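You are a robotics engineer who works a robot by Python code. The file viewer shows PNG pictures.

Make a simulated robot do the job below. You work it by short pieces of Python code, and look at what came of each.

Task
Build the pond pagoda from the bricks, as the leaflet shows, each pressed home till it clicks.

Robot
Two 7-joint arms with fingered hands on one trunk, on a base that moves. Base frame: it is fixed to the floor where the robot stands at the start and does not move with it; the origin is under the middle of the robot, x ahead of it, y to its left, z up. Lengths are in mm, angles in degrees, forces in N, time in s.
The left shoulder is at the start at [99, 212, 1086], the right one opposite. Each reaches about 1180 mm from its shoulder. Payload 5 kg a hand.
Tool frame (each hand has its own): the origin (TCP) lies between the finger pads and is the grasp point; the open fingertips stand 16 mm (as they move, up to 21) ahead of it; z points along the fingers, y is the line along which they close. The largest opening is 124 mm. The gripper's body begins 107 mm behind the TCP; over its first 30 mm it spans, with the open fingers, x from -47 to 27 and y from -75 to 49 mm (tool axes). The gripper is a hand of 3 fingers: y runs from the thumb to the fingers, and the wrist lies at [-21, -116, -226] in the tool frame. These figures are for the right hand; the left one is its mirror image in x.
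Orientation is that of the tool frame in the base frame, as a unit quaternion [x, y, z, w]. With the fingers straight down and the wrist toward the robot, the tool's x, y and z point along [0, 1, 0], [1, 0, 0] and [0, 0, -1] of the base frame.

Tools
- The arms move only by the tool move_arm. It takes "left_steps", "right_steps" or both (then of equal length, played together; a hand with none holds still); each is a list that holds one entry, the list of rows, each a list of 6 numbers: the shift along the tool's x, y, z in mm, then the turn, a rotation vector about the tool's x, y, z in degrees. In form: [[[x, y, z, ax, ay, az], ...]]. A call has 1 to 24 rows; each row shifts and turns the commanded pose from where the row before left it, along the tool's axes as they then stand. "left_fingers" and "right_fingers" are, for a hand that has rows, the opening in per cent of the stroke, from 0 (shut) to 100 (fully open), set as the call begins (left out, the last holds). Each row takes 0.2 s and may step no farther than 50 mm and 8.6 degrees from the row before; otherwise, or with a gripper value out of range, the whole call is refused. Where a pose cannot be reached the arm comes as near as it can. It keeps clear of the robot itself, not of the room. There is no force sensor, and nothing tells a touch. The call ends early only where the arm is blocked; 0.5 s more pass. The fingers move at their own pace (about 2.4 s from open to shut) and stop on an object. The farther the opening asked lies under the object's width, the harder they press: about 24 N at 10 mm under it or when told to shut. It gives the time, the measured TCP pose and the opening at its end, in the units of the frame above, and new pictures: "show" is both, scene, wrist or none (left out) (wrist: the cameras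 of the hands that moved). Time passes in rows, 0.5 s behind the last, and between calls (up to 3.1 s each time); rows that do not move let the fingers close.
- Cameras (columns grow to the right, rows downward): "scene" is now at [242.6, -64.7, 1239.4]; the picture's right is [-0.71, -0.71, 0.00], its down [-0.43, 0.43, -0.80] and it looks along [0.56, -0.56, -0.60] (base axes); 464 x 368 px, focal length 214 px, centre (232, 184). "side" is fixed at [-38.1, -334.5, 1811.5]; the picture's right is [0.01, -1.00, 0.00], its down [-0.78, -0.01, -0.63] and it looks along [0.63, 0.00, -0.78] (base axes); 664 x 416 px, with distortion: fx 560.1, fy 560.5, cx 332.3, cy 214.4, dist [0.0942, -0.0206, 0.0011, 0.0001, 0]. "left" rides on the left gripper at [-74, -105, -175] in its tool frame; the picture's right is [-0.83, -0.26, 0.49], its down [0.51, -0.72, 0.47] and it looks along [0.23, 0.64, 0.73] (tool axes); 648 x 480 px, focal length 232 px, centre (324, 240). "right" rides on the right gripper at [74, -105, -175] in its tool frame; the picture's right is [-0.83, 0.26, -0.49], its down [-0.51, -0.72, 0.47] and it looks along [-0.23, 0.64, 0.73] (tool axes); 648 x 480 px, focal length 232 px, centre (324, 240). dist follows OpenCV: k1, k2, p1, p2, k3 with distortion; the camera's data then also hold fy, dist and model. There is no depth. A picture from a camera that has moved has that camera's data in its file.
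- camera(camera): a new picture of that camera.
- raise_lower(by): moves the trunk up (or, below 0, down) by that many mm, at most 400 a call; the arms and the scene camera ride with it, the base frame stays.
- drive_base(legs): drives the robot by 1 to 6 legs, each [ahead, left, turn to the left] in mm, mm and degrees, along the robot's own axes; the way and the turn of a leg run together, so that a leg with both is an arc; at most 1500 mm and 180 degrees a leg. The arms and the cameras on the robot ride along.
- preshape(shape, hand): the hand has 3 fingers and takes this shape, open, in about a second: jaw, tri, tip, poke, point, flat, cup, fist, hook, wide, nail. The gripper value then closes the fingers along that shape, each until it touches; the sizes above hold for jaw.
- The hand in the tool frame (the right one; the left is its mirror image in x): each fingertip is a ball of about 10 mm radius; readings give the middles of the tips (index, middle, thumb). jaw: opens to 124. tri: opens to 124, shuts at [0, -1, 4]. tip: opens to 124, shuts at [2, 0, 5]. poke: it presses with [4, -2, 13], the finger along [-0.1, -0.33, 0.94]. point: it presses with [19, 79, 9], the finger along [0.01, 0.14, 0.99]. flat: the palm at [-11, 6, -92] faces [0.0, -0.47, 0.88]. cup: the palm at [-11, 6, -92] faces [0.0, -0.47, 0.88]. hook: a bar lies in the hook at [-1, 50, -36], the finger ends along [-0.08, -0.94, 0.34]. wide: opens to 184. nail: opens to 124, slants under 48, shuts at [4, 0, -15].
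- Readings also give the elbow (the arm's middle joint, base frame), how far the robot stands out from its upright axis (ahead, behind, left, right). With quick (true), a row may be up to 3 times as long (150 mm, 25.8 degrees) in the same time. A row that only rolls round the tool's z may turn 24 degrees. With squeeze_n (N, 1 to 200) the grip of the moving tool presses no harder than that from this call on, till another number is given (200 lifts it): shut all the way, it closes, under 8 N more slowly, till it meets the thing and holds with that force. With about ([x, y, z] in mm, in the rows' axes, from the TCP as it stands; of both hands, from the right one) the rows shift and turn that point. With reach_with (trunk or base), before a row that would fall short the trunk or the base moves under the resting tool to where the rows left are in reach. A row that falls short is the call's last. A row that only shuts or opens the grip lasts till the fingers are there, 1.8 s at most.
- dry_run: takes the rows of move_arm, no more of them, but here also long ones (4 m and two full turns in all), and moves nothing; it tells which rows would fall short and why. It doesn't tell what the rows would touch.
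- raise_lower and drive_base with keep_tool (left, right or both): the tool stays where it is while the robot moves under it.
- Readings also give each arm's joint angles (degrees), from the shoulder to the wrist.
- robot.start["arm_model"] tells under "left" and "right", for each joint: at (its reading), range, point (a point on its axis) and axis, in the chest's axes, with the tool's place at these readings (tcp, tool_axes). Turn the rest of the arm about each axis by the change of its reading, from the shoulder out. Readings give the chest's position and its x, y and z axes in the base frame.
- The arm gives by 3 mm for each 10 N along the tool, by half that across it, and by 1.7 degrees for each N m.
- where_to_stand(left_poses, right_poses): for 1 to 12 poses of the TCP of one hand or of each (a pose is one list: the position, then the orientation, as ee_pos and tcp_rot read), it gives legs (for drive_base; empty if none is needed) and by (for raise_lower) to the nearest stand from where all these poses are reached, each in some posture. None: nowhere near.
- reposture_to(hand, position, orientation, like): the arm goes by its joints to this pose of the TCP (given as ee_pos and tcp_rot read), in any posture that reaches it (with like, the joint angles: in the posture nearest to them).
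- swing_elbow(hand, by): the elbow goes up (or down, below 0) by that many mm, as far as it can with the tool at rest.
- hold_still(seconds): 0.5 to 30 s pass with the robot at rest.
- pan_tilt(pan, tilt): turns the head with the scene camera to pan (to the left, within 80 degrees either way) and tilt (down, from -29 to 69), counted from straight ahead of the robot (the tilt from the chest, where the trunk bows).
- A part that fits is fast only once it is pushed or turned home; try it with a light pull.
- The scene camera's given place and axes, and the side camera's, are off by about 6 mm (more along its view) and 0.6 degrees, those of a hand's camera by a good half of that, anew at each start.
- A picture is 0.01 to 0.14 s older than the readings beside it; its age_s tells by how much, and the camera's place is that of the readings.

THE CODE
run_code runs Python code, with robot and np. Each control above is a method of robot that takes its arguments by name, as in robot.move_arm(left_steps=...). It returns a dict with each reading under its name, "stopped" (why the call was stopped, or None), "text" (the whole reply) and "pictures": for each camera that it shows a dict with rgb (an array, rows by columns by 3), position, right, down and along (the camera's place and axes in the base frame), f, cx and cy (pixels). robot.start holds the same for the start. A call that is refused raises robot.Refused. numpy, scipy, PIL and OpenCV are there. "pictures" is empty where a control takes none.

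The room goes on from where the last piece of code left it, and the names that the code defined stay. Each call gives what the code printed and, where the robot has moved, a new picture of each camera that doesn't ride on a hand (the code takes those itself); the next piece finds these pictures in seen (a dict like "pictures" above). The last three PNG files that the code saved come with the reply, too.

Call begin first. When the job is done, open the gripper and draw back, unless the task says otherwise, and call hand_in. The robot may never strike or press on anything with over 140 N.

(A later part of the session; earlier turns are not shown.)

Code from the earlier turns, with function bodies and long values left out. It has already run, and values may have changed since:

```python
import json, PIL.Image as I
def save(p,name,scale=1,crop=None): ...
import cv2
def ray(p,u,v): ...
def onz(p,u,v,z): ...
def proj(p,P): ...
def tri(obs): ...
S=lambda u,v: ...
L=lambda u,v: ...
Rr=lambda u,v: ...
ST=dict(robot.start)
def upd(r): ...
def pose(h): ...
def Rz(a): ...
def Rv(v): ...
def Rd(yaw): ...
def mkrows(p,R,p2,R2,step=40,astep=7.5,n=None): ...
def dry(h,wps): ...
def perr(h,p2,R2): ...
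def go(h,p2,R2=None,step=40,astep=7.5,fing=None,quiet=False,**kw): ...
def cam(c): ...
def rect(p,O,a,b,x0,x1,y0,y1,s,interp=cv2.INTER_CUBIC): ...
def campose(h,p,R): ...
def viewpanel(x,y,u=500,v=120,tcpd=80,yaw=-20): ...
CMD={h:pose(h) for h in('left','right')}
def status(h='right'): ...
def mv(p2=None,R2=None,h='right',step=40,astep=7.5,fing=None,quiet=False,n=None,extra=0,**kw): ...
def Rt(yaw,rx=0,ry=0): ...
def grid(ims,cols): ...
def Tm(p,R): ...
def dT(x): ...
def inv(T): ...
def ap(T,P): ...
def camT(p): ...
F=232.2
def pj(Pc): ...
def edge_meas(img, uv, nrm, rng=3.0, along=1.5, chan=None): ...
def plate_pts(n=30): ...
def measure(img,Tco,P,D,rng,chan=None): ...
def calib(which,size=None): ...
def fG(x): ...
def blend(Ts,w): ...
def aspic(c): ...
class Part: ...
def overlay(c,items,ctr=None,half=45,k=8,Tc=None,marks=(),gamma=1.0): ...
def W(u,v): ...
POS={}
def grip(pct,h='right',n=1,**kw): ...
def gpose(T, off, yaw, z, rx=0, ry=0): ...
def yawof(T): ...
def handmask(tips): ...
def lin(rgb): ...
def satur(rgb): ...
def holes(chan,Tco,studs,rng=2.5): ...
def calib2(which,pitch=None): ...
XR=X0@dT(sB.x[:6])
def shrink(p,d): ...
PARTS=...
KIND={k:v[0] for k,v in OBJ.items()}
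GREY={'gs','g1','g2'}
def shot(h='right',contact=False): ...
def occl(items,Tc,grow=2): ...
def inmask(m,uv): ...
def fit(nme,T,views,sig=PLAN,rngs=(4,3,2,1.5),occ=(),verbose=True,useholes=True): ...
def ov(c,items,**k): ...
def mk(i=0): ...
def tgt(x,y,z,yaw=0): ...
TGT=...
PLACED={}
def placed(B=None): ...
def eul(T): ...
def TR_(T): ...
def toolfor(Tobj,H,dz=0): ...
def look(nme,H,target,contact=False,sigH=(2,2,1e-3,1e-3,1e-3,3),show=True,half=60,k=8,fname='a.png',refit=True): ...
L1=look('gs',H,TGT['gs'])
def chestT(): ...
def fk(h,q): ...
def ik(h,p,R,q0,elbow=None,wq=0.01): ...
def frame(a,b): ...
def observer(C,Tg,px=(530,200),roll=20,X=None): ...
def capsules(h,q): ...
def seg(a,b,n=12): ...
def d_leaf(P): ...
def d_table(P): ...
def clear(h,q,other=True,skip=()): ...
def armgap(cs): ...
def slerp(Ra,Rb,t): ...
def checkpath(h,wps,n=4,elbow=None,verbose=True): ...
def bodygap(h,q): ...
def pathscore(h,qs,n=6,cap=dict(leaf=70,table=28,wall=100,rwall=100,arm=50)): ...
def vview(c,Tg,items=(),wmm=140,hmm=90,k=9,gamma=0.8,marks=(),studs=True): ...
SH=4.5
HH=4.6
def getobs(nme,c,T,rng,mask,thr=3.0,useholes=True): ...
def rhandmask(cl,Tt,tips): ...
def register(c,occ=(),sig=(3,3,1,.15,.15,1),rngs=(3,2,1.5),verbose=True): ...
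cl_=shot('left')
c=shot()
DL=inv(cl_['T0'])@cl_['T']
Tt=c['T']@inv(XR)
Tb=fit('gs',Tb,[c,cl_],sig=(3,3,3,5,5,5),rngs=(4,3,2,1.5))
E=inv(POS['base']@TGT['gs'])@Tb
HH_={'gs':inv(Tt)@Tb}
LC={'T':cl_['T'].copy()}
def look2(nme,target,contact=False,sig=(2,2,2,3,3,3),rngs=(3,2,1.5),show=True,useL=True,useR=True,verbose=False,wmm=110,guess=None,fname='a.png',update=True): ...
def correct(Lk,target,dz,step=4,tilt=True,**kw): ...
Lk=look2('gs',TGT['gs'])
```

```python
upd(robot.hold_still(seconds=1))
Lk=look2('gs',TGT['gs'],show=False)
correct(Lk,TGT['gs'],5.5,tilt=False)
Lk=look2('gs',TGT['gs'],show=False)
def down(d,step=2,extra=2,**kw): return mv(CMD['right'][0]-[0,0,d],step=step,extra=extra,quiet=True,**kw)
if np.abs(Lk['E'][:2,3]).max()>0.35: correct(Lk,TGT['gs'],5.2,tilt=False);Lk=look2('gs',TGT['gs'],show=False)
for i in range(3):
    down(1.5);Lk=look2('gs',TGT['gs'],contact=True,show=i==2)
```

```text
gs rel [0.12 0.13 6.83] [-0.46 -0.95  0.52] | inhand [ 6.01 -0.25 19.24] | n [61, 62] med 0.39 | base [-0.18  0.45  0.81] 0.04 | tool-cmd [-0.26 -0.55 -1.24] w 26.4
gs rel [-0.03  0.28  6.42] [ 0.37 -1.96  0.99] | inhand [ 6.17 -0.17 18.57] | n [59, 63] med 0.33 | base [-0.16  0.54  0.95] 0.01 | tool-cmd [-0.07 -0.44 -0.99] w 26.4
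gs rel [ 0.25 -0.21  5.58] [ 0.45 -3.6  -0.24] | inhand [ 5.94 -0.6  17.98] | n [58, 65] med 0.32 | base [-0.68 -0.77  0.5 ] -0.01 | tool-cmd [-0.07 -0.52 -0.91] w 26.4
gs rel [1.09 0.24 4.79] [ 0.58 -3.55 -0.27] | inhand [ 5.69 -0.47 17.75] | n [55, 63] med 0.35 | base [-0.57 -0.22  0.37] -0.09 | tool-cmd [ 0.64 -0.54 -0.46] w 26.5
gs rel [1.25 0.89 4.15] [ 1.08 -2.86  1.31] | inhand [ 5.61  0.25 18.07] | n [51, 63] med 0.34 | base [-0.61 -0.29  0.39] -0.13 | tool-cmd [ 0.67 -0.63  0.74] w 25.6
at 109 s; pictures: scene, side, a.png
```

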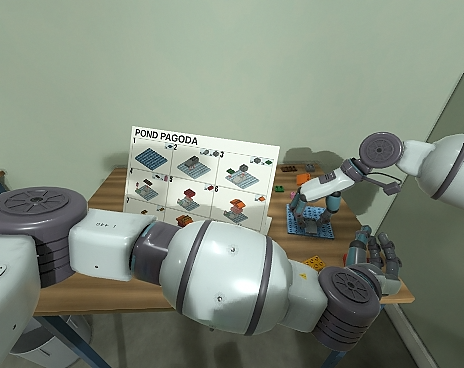

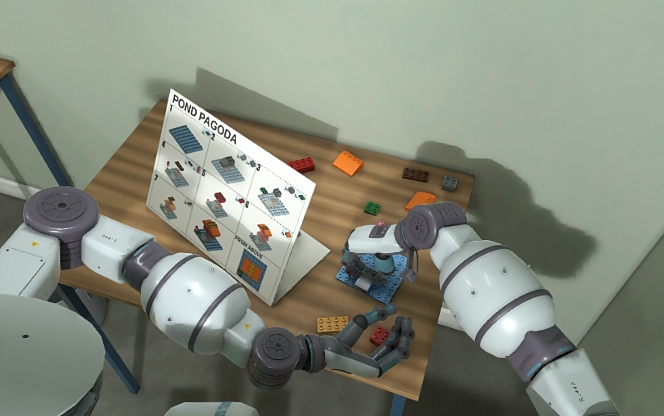

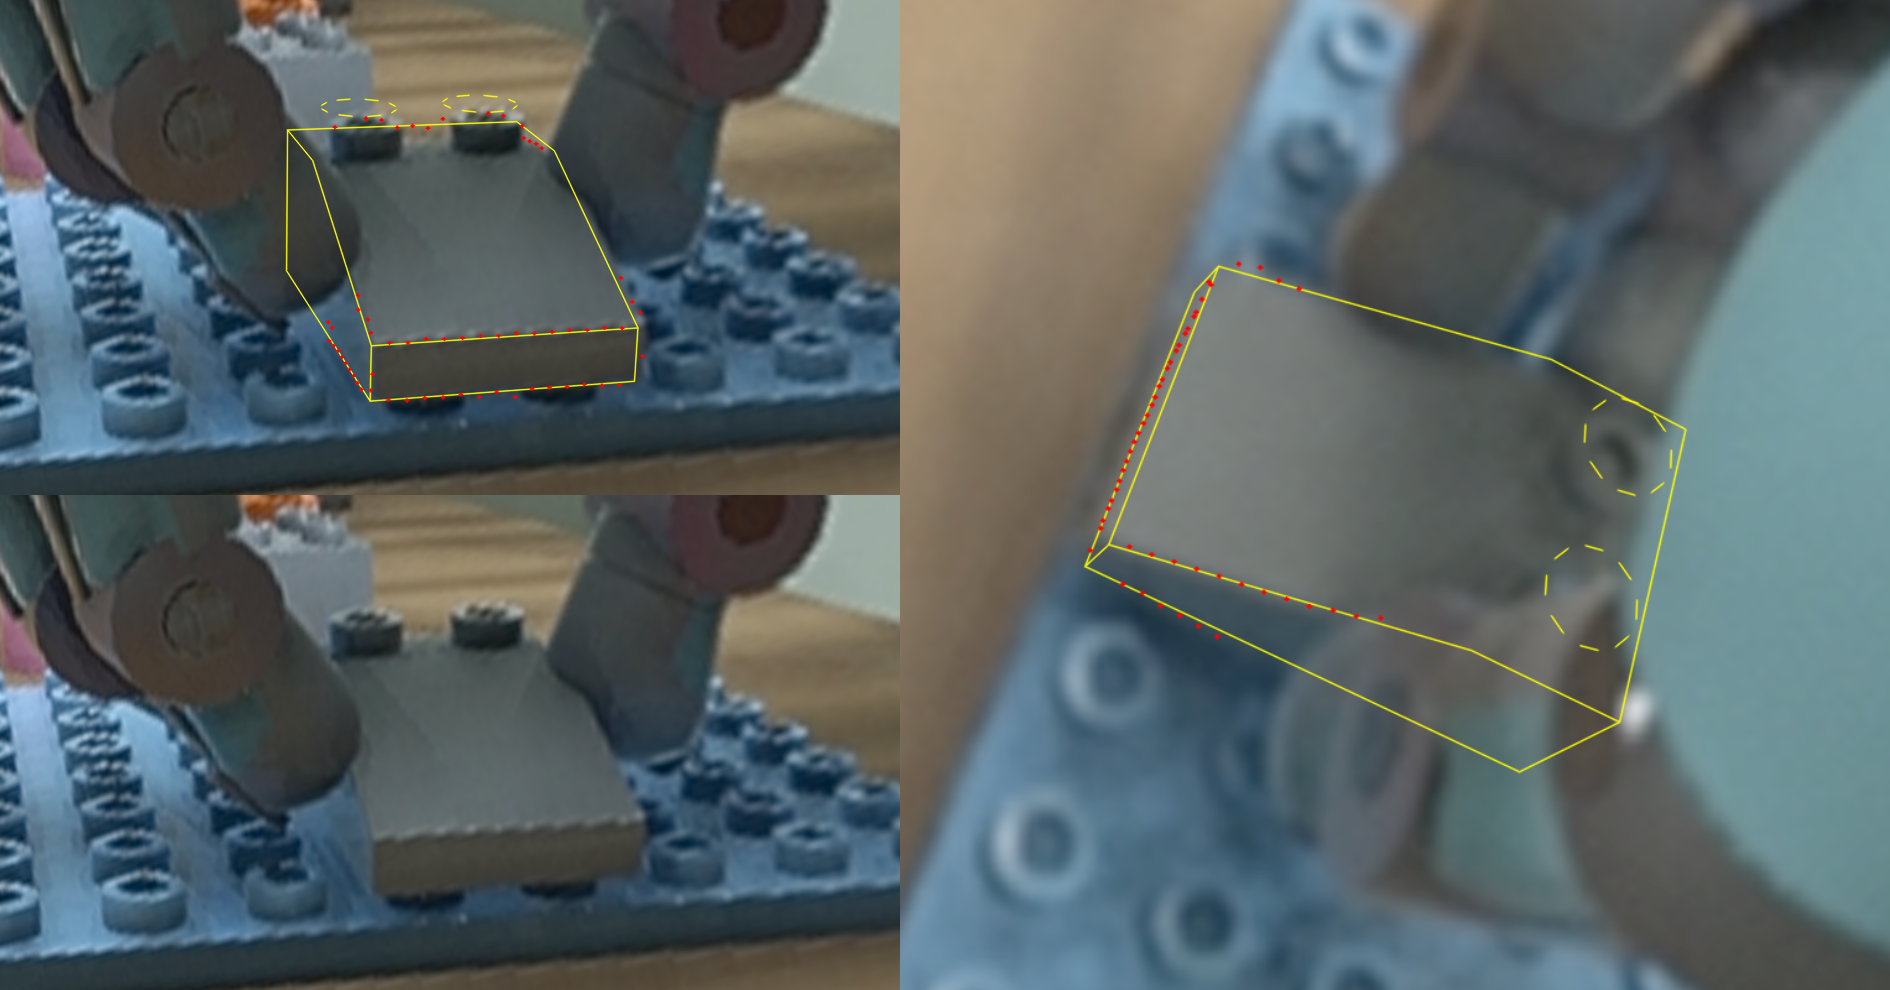

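```python
Hgood=inv(Tt)@Tb   # from the first two-camera fit
HH_['gs']=Hgood.copy();print(Hgood[:3,3])
Lk=look2('gs',TGT['gs'],contact=True,sig=(.5,.5,.5,.7,.7,.7),rngs=(1.5,1.2),update=False,verbose=True)
tg=POS['base']@TGT['gs']@Tm((0,0,Lk['E'][2,3]),np.eye(3))
I.fromarray(np.hstack([vview(Lk['cl'],ap(tg,[0,0,8]),[('gs',tg,(0,255,0)),('base',POS['base'],(0,255,255))],wmm=80,hmm=60,k=12),ov(Lk['c'],[('gs',tg,(0,255,0))],gamma=0.7)])).save('b.png')
```

```text
[ 6.86 -0.91 18.88]
  fit base edges 58 holes 17 med 0.08 dx [-0.58 -0.28  0.36 -0.01  0.   -0.14] -> [ 637.34 -418.87  760.27] [ -0.01   0.   -30.62]
  fit base edges 71 holes 10 med 0.28 dx [ 0.18 -0.37 -0.12  0.09  0.   -0.09] -> [ 637.95 -419.33  759.78] [  0.09   0.   -30.58]
  fit gs edges 99 holes 0 med 0.17 dx [-0.32  0.37 -0.34  0.31  0.78 -0.12] -> [ 603.26 -398.4   769.33] [ -0.18   1.02 -30.91]
gs rel [-0.33  0.07  3.03] [-0.18  1.02 -0.43] | inhand [ 7.18 -0.54 19.22] | n [41, 58] med 0.17 | base [-0.58 -0.28  0.36] -0.14 | tool-cmd [ 0.64 -0.63  0.77] w 25.6
at 109 s; pictures: a.png, b.png
```

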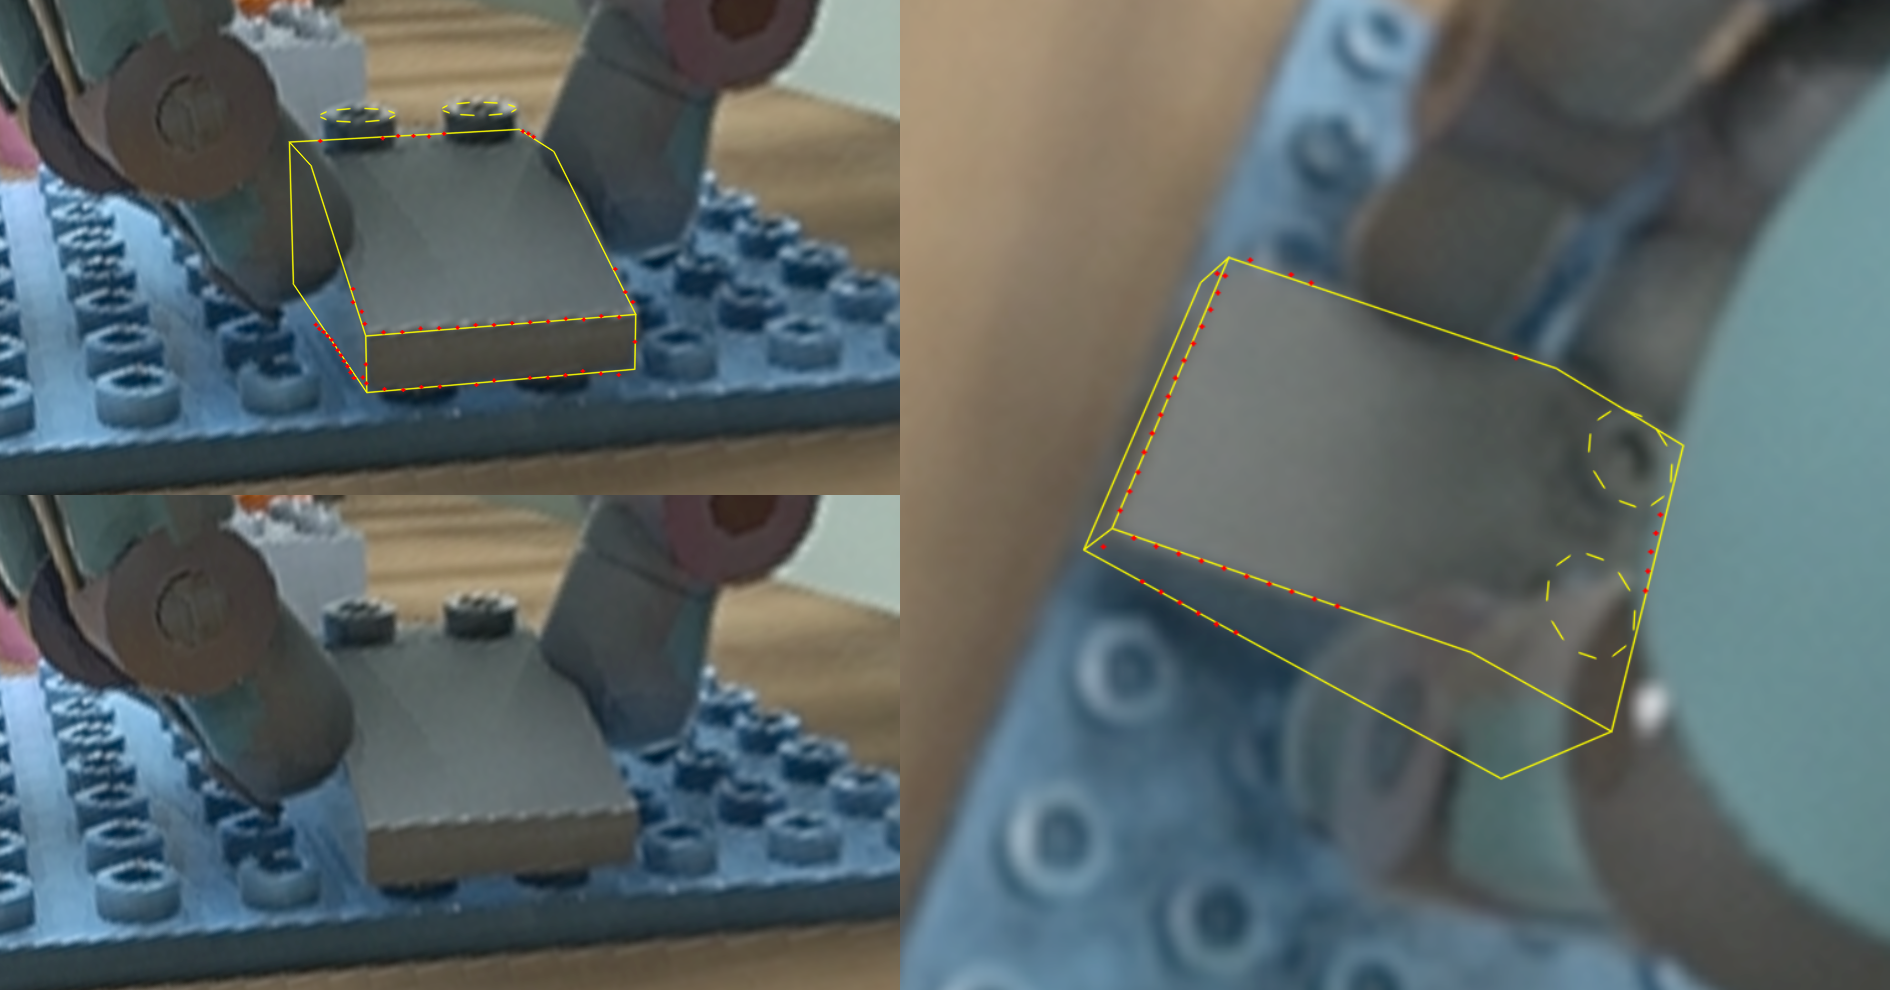

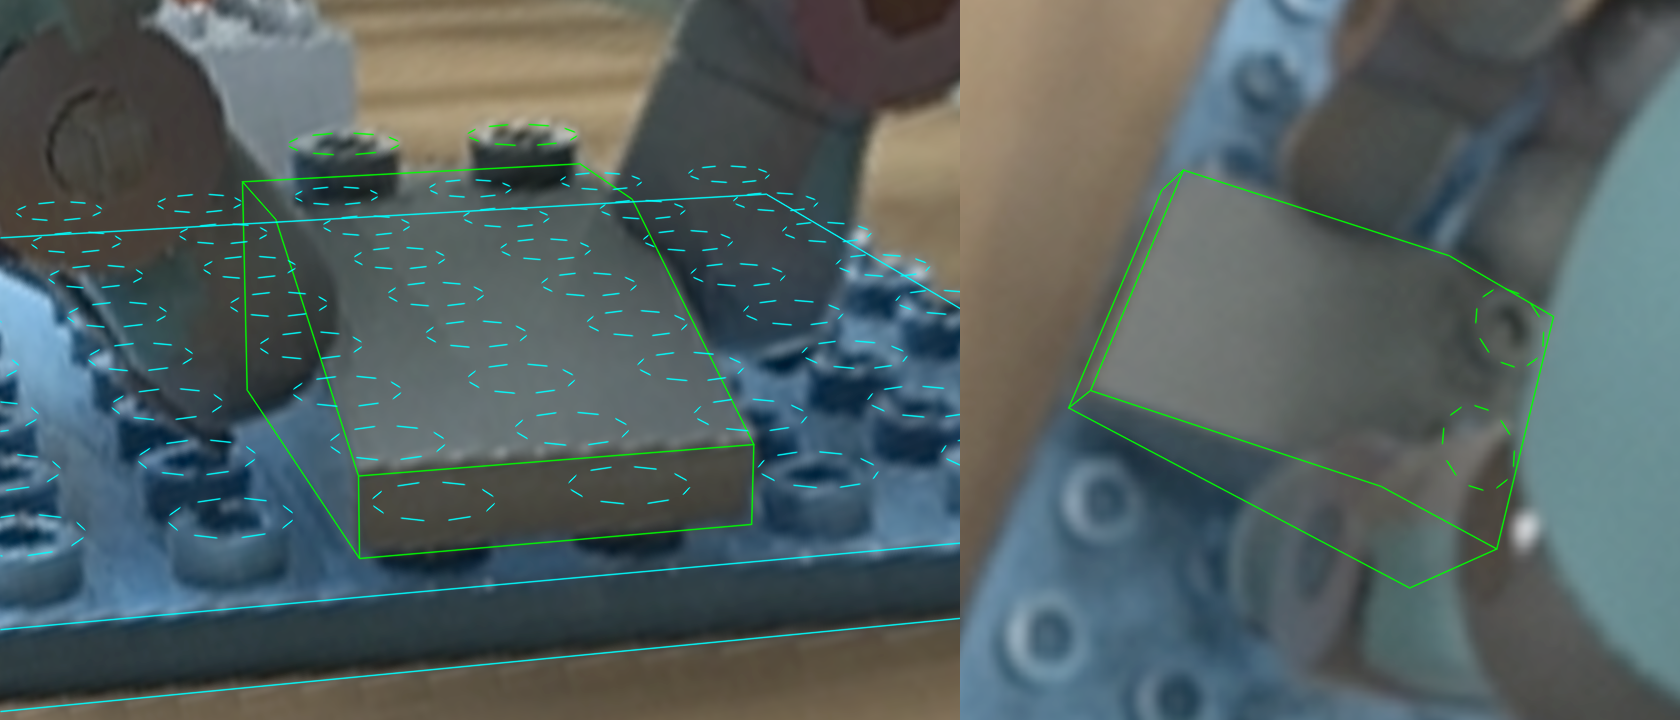

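```python
TIGHT=dict(sig=(.5,.5,.7,.7,.7,.7),rngs=(2,1.5,1.2),update=False)
ims=[]
for i in range(3):
    down(2);Lk=look2('gs',TGT['gs'],contact=True,show=False,**TIGHT);print('   tcp-cmd',pose('right')[0]-CMD['right'][0],ST['right_fingertips'])
    ims.append(vview(Lk['cl'],ap(POS['base']@TGT['gs'],[0,0,8]),wmm=90,hmm=50,k=10))
    if Lk['E'][2,3]<0.6: break
I.fromarray(grid(ims,2)).save('a.png')
```

```text
gs rel [-0.29  0.14  2.78] [-0.31  1.46 -0.23] | inhand [ 7.29 -0.52 18.95] | n [45, 61] med 0.15 | base [-0.62 -0.5   0.62] -0.14 | tool-cmd [ 0.77 -0.66  2.25] w 25.6
   tcp-cmd [-0.08 -0.36  2.93] [[11.8, 21.7, 4.5], [-12.5, 22.3, 4.0], [-0.7, -24.1, 4.4]]
gs rel [-0.17  0.1   2.66] [-0.41  1.61 -0.36] | inhand [ 7.32 -0.61 18.59] | n [46, 60] med 0.21 | base [-1.41 -1.01  0.6 ] -0.15 | tool-cmd [ 0.92 -0.7   3.77] w 26.2
   tcp-cmd [-0.28 -0.16  5.03] [[11.8, 21.7, 4.5], [-12.5, 22.3, 4.0], [-0.7, -24.1, 4.4]]
gs rel [-0.18  0.04  2.71] [-0.25  1.59 -0.29] | inhand [ 7.44 -0.79 18.11] | n [41, 61] med 0.14 | base [-1.35 -1.04  0.64] -0.16 | tool-cmd [ 1.04 -0.65  5.36] w 26.5
   tcp-cmd [-0.08 -0.16  6.63] [[11.8, 21.7, 4.5], [-12.5, 22.3, 4.0], [-0.5, -24.0, 2.7]]
at 111 s; pictures: scene, side, a.png
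```

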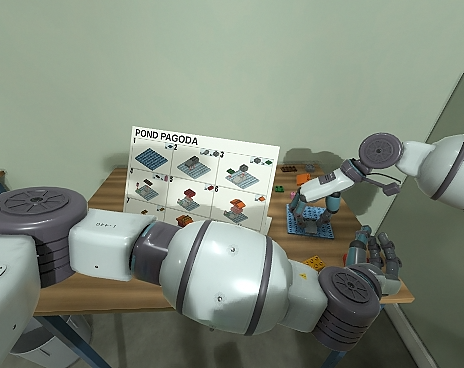

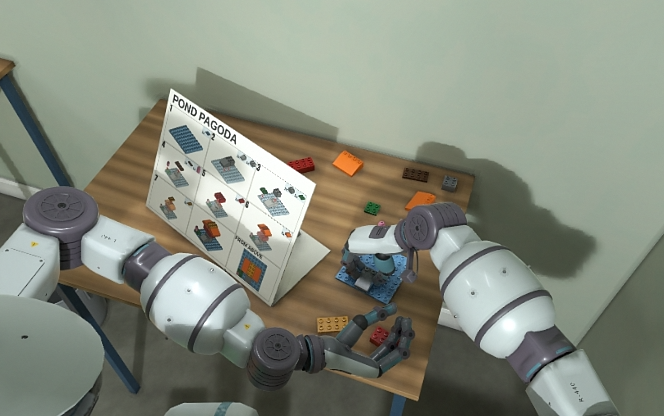

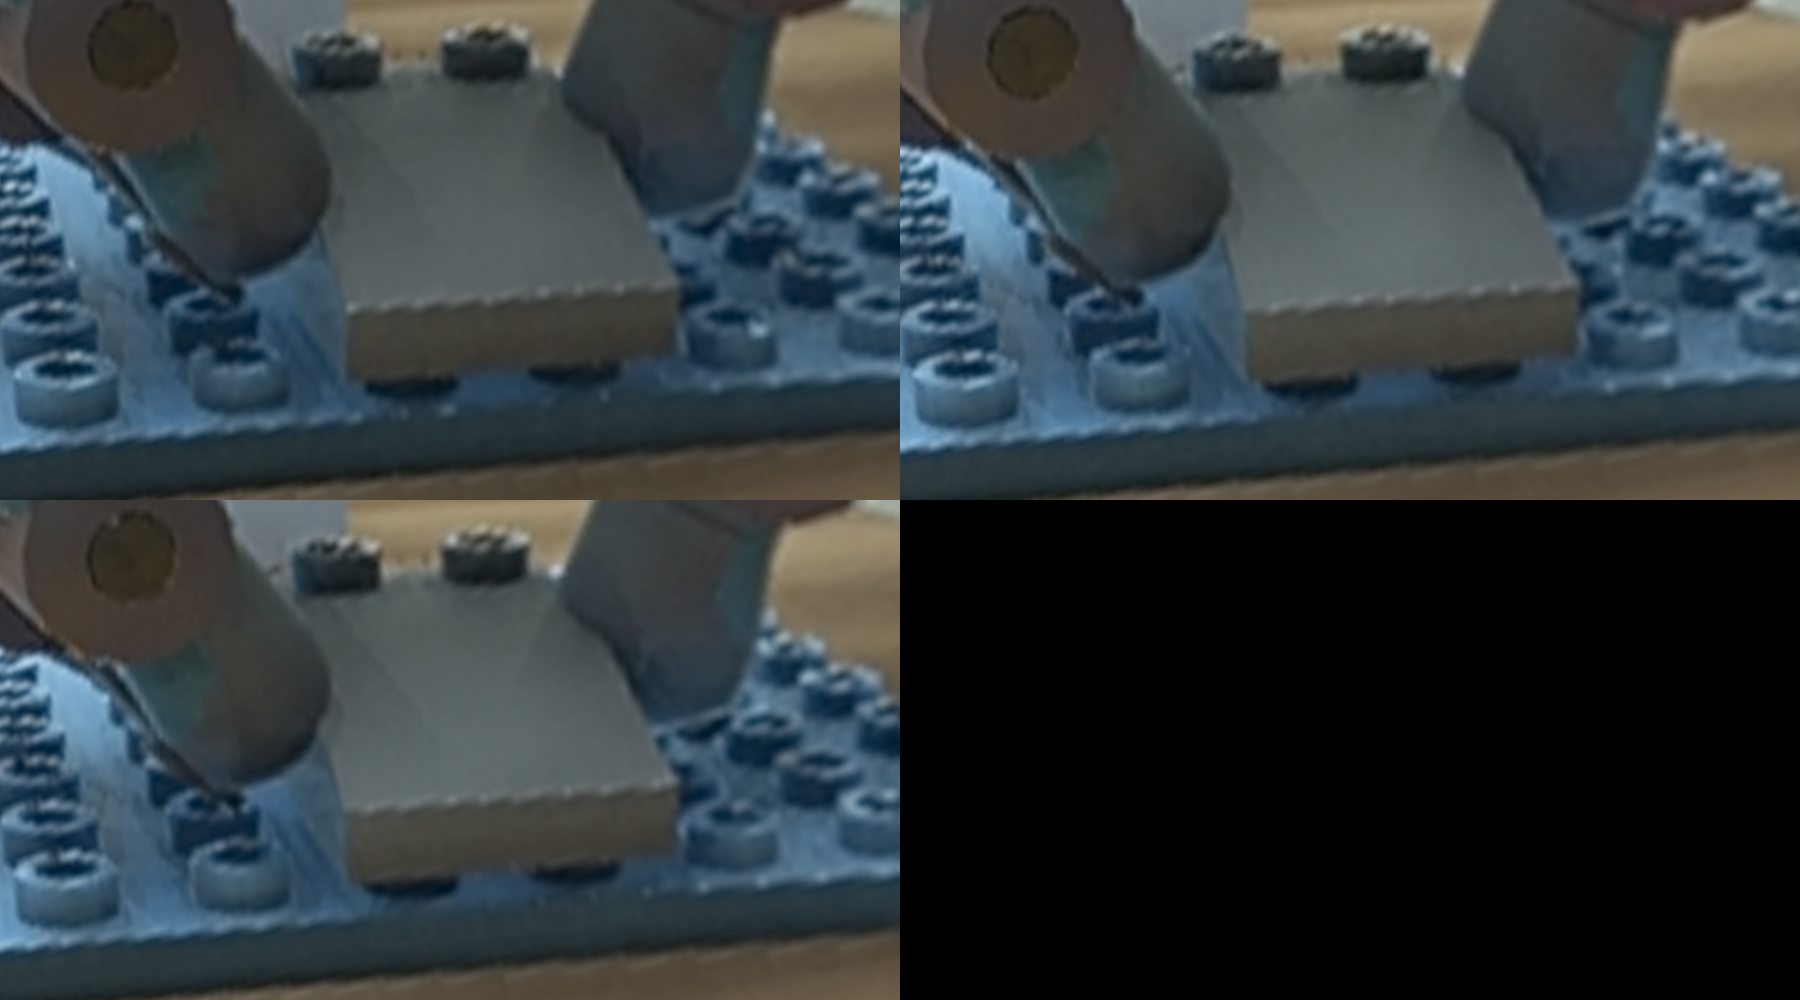

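```python
down(-5.5);grip(36,n=2);mv(CMD['right'][0]+[0,0,30],step=10,quiet=True)
mv(CMD['right'][0]+[25,-5,15],step=15,extra=1)
def check(nme,target,z0=2,sig=(1,1,2,2,2,1.5),rngs=(3,2,1.5),fname='a.png',wmm=100,useR=True,contact=False):
    return look2(nme,target,guess=POS['base']@target@Tm((0,0,z0),np.eye(3)),sig=sig,rngs=rngs,update=False,fname=fname,wmm=wmm,useR=useR,contact=contact)
Lk=check('gs',TGT['gs'],2.7)
```

```text
t116 right [ 634.2 -405.2  832.1] err [ 0.02  0.64 -0.17] [ 0.11 -0.05  0.13] w 45.6 q [69.0, 78.7, -29.6, 110.7, 103.5, -66.5, -36.5] elbow [ 185.6 -676.1 1012.1] wall 231
gs rel [0.15 0.11 3.04] [-0.3   0.61  0.12] | inhand [30.89 -9.   61.93] | n [112, 111] med 0.27 | base [-1.11 -0.13  1.  ] -0.33 | tool-cmd [ 1.03 -0.28 -1.12] w 45.6
at 116 s; pictures: scene, side, a.png
```

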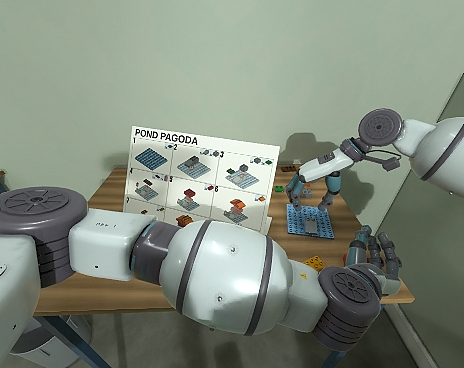

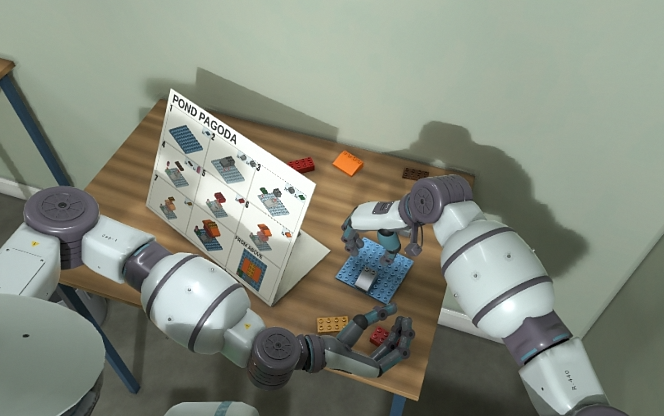

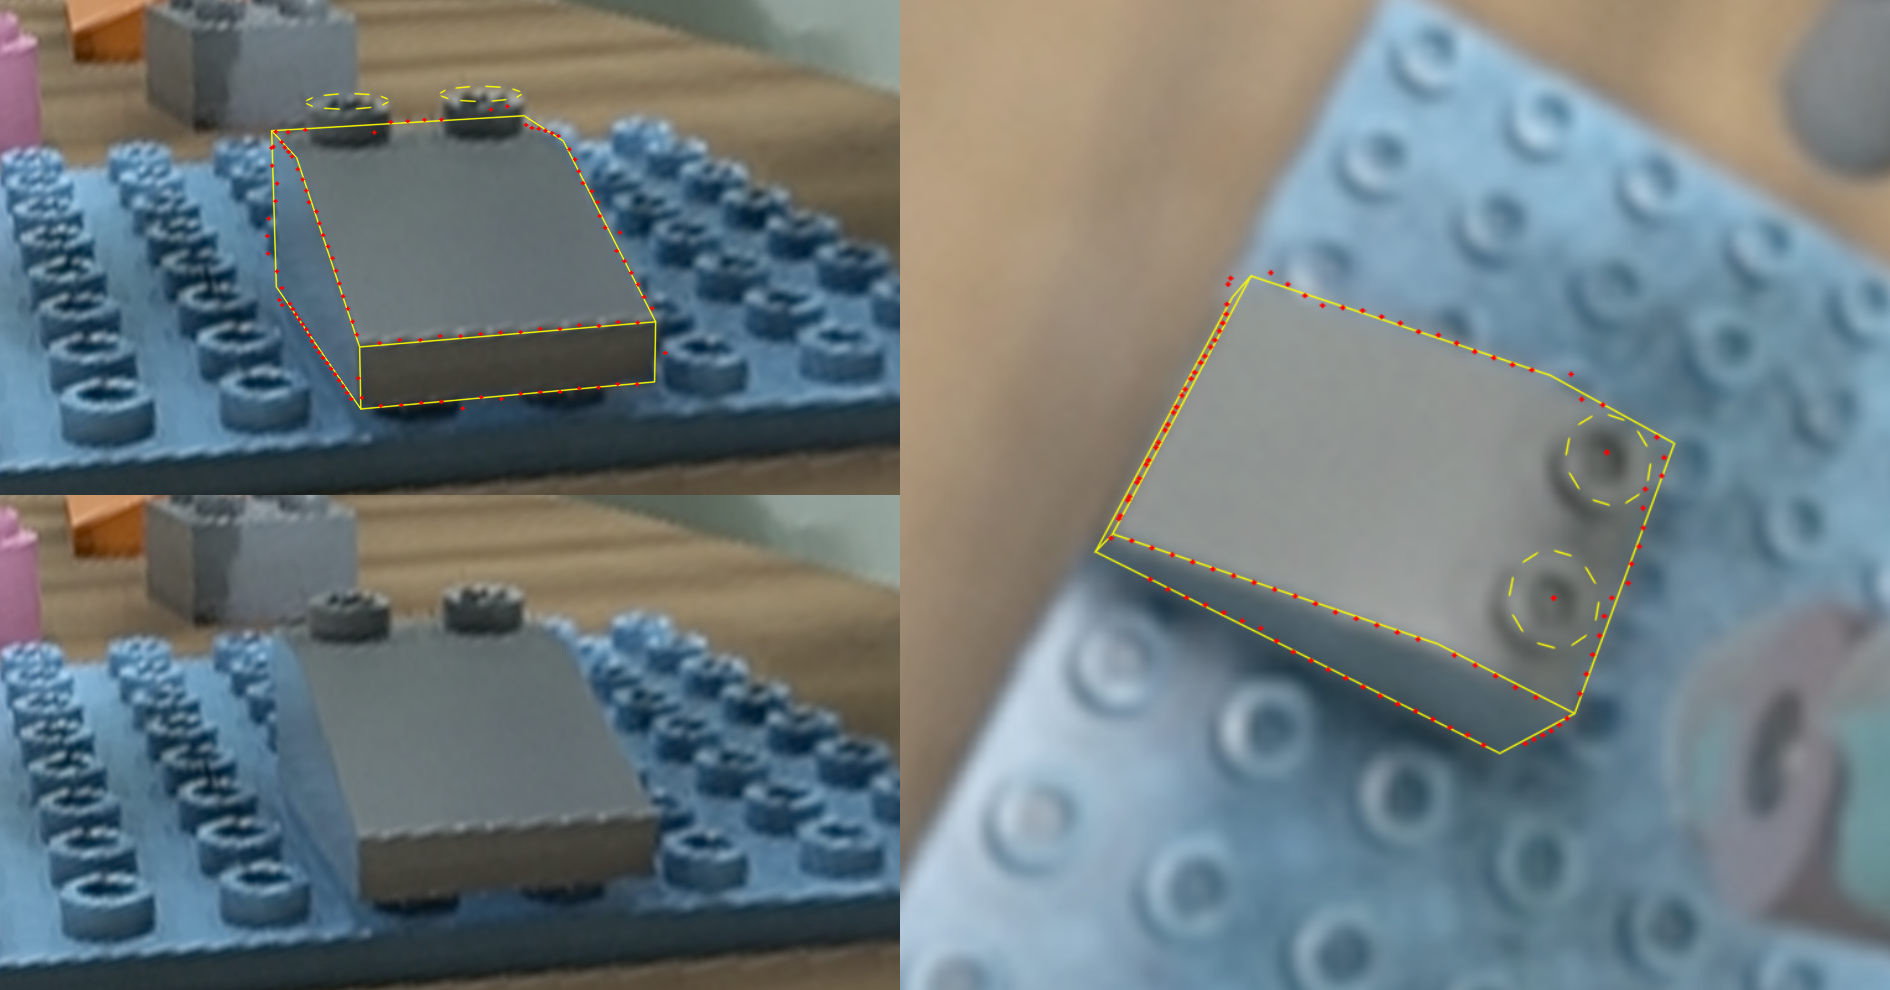

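```python
mv(CMD['right'][0]+[0,0,25],quiet=True)
upd(robot.preshape(shape='poke',hand='right'));print(ST['right_fingertips'],ST['right_width'])
def tipover(Pw,R,tip): return np.array(Pw)-R@np.array(tip)
Tg=POS['base']@TGT['gs']
ball=ap(Tg,[-3.7+1.5,0,16.6+9.3+3.0])
tipc=np.array(ST['right_fingertips'][0]);R_=Rd(60)
mv(tipover(ball,R_,tipc)+[0,0,8],R_,step=15,extra=2)
def lview(Tg,**k):
    cl=shot('left');cl['T']=LC['T'].copy();return vview(cl,Tg,**k)
I.fromarray(lview(ap(Tg,[0,0,35]),wmm=170,hmm=120,k=7)).save('a.png');save(shot(),'b.png',3,(240,170,440,350))
```

```text
[[3.0, 7.0, 6.4], [-13.4, -3.2, -54.8], [17.5, -0.6, -43.3]] 0.0
t119 right [ 600.6 -405.2  809.7] err [-0.12 -0.12  0.1 ] [-0.38  0.34  0.09] w 0.0 q [62.5, 85.0, -29.7, 115.0, 106.6, -58.8, -38.9] elbow [ 152.3 -689.  1044.3] wall 208
at 119 s; pictures: scene, side, a.png, b.png
```

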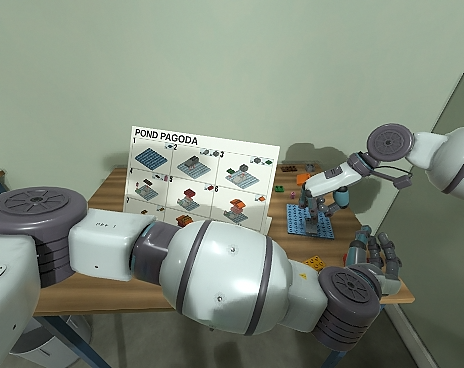

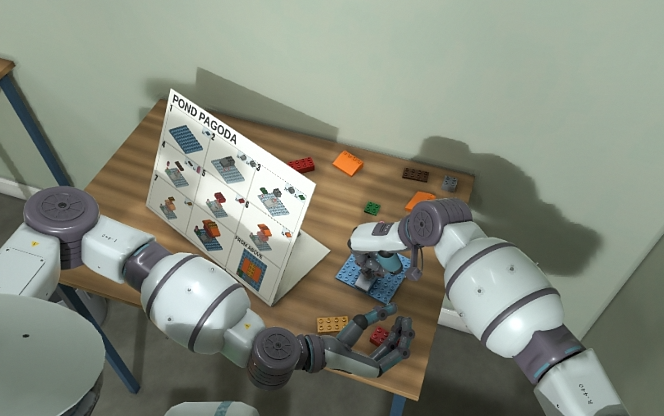

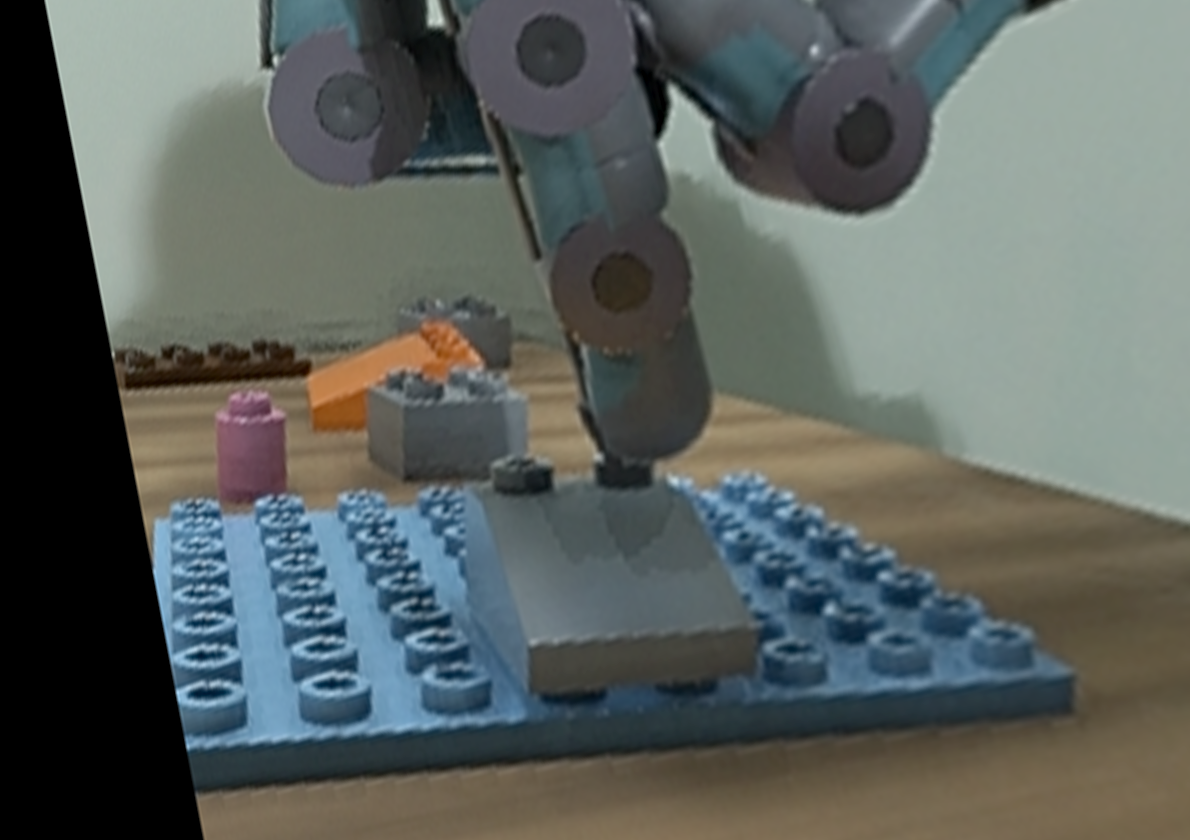

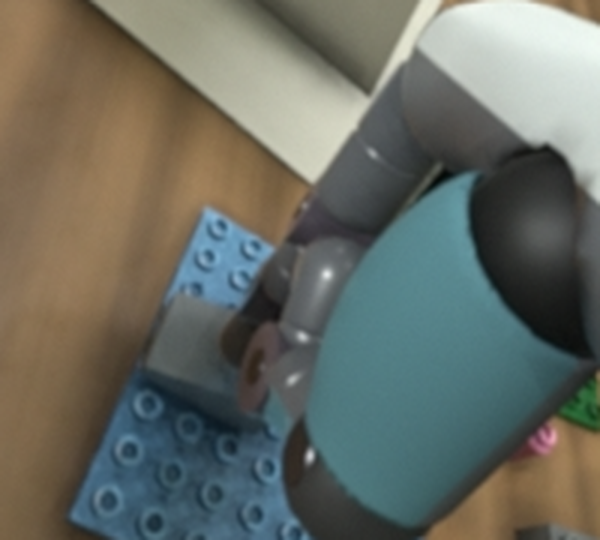

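```python
print(ST['right_fingertips'])
POKE=np.array([4.5,1.0,3.8])
mv(tipover(ball,R_,POKE)+[0,0,6],R_,step=15,extra=2)
def poke_steps(nme,target,n,d=3,z0=3,stop=0.7,wmm=100):
    ims=[]
    for i in range(n):
        down(d,step=1.5)
        cl=shot('left');cl['T']=LC['T'].copy();Tt=Tm(*pose('right'));tips=np.array(ST['right_fingertips'])
        cl['mask']=rhandmask(cl,Tt,tips)
        T0=POS['base']@target
        register(cl,[(nme,T0@Tm((0,0,1.5),np.eye(3)))],sig=(.7,.7,.7,.15,.15,.15),rngs=(2.5,1.5),verbose=False)
        res=[]
        for zz in(0.2,z0):
            T=fit(nme,T0@Tm((0,0,zz),np.eye(3)),[cl],sig=(.2,.2,1.5,1,1,.2),rngs=(1.5,1.2),verbose=False);res.append((-(np.abs(fit.r)<0.4).sum(),(inv(T0)@T)[2,3]))
        z=min(res)[1];give=pose('right')[0]-CMD['right'][0]
        print(f"give {give} z {z:.2f} {res} tip {tips[0]}")
        ims.append(vview(cl,ap(T0,[0,0,PARTS[KIND[nme]].h/2+5]),wmm=wmm,hmm=wmm*0.6,k=600/wmm))
        if z<stop or give[2]>22: break
    I.fromarray(grid(ims[-6:],3)).save('a.png')
down(3)
poke_steps('gs',TGT['gs'],5)
```

```text
[[3.1, 0.1, 3.7], [-12.6, -4.6, -56.5], [9.6, -3.9, -50.6]]
t120 right [ 604.8 -401.   805. ] err [-0.22 -0.37 -0.  ] [-0.38  0.34  0.09] w 0.0 q [62.9, 83.5, -29.8, 114.8, 105.1, -59.5, -38.1] elbow [ 161.3 -684.4 1034.9] wall 215
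give [ 0.28 -0.57  2.  ] z 3.02 [(np.int64(-47), np.float64(0.22289951566051514)), (np.int64(-86), np.float64(3.02258517276789))] tip [4.9 0.  4.4]
give [ 1.18 -0.57  2.9 ] z 2.98 [(np.int64(-48), np.float64(0.35014133148888504)), (np.int64(-87), np.float64(2.9839775698684434))] tip [4.9 0.  4.4]
give [0.18 0.63 6.1 ] z 0.57 [(np.int64(-55), np.float64(0.5680921114574176)), (np.int64(-52), np.float64(3.5308445157304504))] tip [ 5.  -1.3  3.2]
at 124 s; pictures: scene, side, a.png
```

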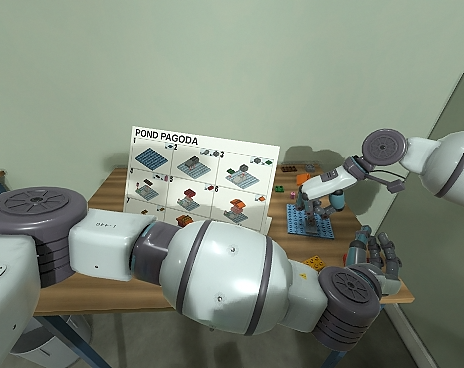

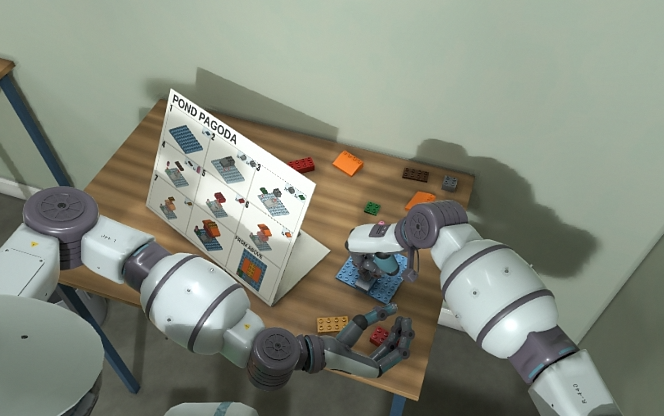

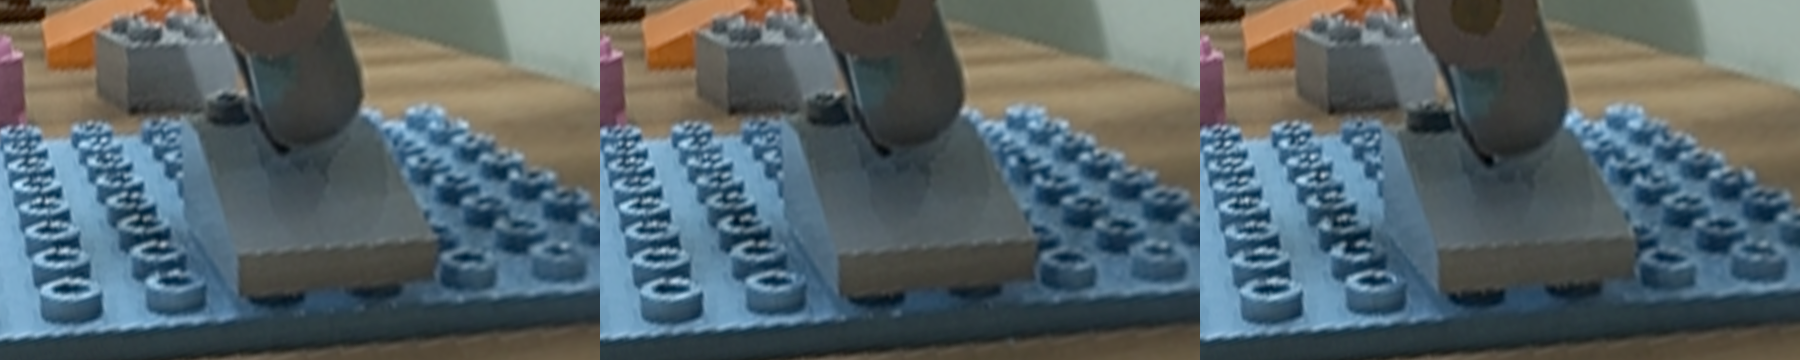

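```python
def lfit(nme,target,cl):
    T0=POS['base']@target;res=[];part=PARTS[KIND[nme]]
    ax=np.degrees(1.5/part.b);ay=np.degrees(1.5/part.a)
    for zz,rx,ry in((0.1,0,0),(3,0,0),(1.5,0,0),(1.5,ax,0),(1.5,-ax,0),(1.5,0,ay),(1.5,0,-ay)):
        T=fit(nme,T0@Tm((0,0,zz),Rv((rx,ry,0))),[cl],sig=(.2,.2,1,1,1,.2),rngs=(1.5,1.2),verbose=False);w=np.concatenate([o[4] for o in fit.obs])
        res.append(((w*np.exp(-(fit.r/0.35)**2/2)).sum(),inv(T0)@T))
    res.sort(key=lambda a:-a[0]);E=res[0][1]
    return E,ap(E,[(-part.a,part.b,0),(-part.a,-part.b,0),(part.a,part.b,0),(part.a,-part.b,0)])[:,2]
def lshot(nme,target):
    cl=shot('left');cl['T']=LC['T'].copy();cl['mask']=rhandmask(cl,Tm(*pose('right')),np.array(ST['right_fingertips']))
    register(cl,[(nme,POS['base']@target@Tm((0,0,1.5),np.eye(3)))],sig=(.7,.7,.7,.15,.15,.15),rngs=(2.5,1.5),verbose=False);return cl
def poke_steps(nme,target,n,d=3,stop=0.7,wmm=100,maxgive=18):
    ims=[]
    for i in range(n):
        down(d,step=1.5);cl=lshot(nme,target);E,zc=lfit(nme,target,cl);give=pose('right')[0]-CMD['right'][0]
        print(f"give {give} corners {zc} tip {ST['right_fingertips'][0]}")
        ims.append(vview(cl,ap(POS['base']@target,[0,0,PARTS[KIND[nme]].h/2+5]),wmm=wmm,hmm=wmm*0.6,k=600/wmm))
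        if zc.max()<stop or give[2]>maxgive: break
    I.fromarray(grid(ims[-6:],3)).save('a.png')
poke_steps('gs',TGT['gs'],4)
```

```text
give [-0.12  0.13  8.6 ] corners [3.64 3.73 0.03 0.12] tip [5.0, -1.3, 3.2]
give [ 0.08 -0.17 10.1 ] corners [ 3.18  3.34 -0.18 -0.01] tip [5.0, -1.3, 3.2]
give [-0.92  1.33 12.7 ] corners [-0.    0.18 -0.32 -0.14] tip [5.1, 0.5, 2.6]
at 128 s; pictures: scene, side, a.png
```

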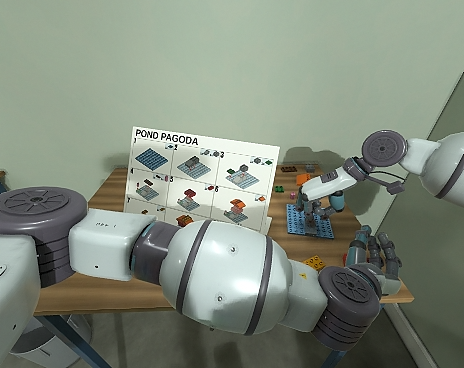

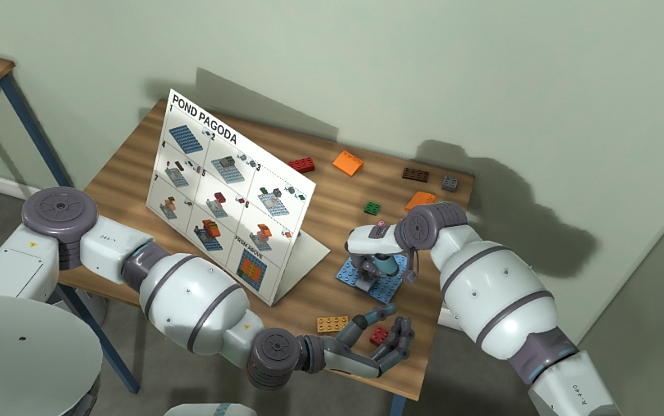

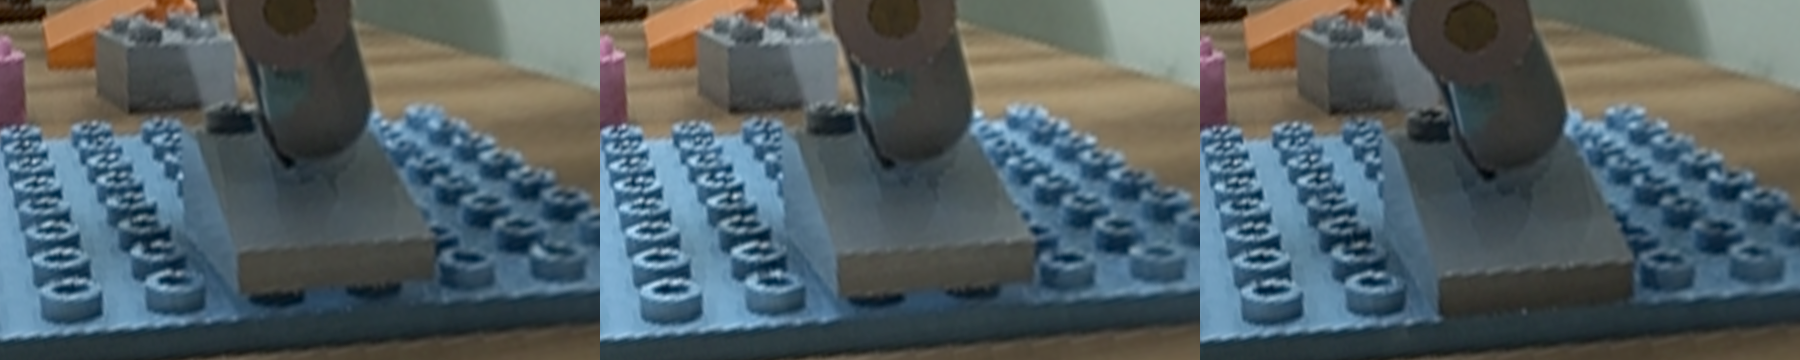

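```python
down(-15,step=5);mv(CMD['right'][0]+[25,-5,45],step=15,extra=1)
upd(robot.preshape(shape='tri',hand='right'));grip(45)
Lk=check('gs',TGT['gs'],0)
PLACED['gs']=TGT['gs']
print(POS['g2'][:3,3],yawof(POS['g2']),POS['pink'][:3,3])
```

```text
t130 right [ 630.  -404.8  843.4] err [-0.02  0.83 -0.6 ] [-0.19  0.17  0.09] w 0.0 q [69.2, 79.5, -29.1, 111.3, 104.6, -66.9, -36.6] elbow [ 182.5 -679.1 1017.1] wall 227
gs rel [-1.22  1.04  1.65] [ 0.44 -0.31  3.04] | inhand [24.63 -5.58 75.42] | n [93, 85] med 0.48 | base [2.67 0.78 0.23] -0.06 | tool-cmd [-2.81  1.04 -0.66] w 55.9
[ 749.82 -492.18  759.9 ] -21.377441388316374 [ 752.58 -438.11  759.9 ]
at 133 s; pictures: scene, side, a.png
```

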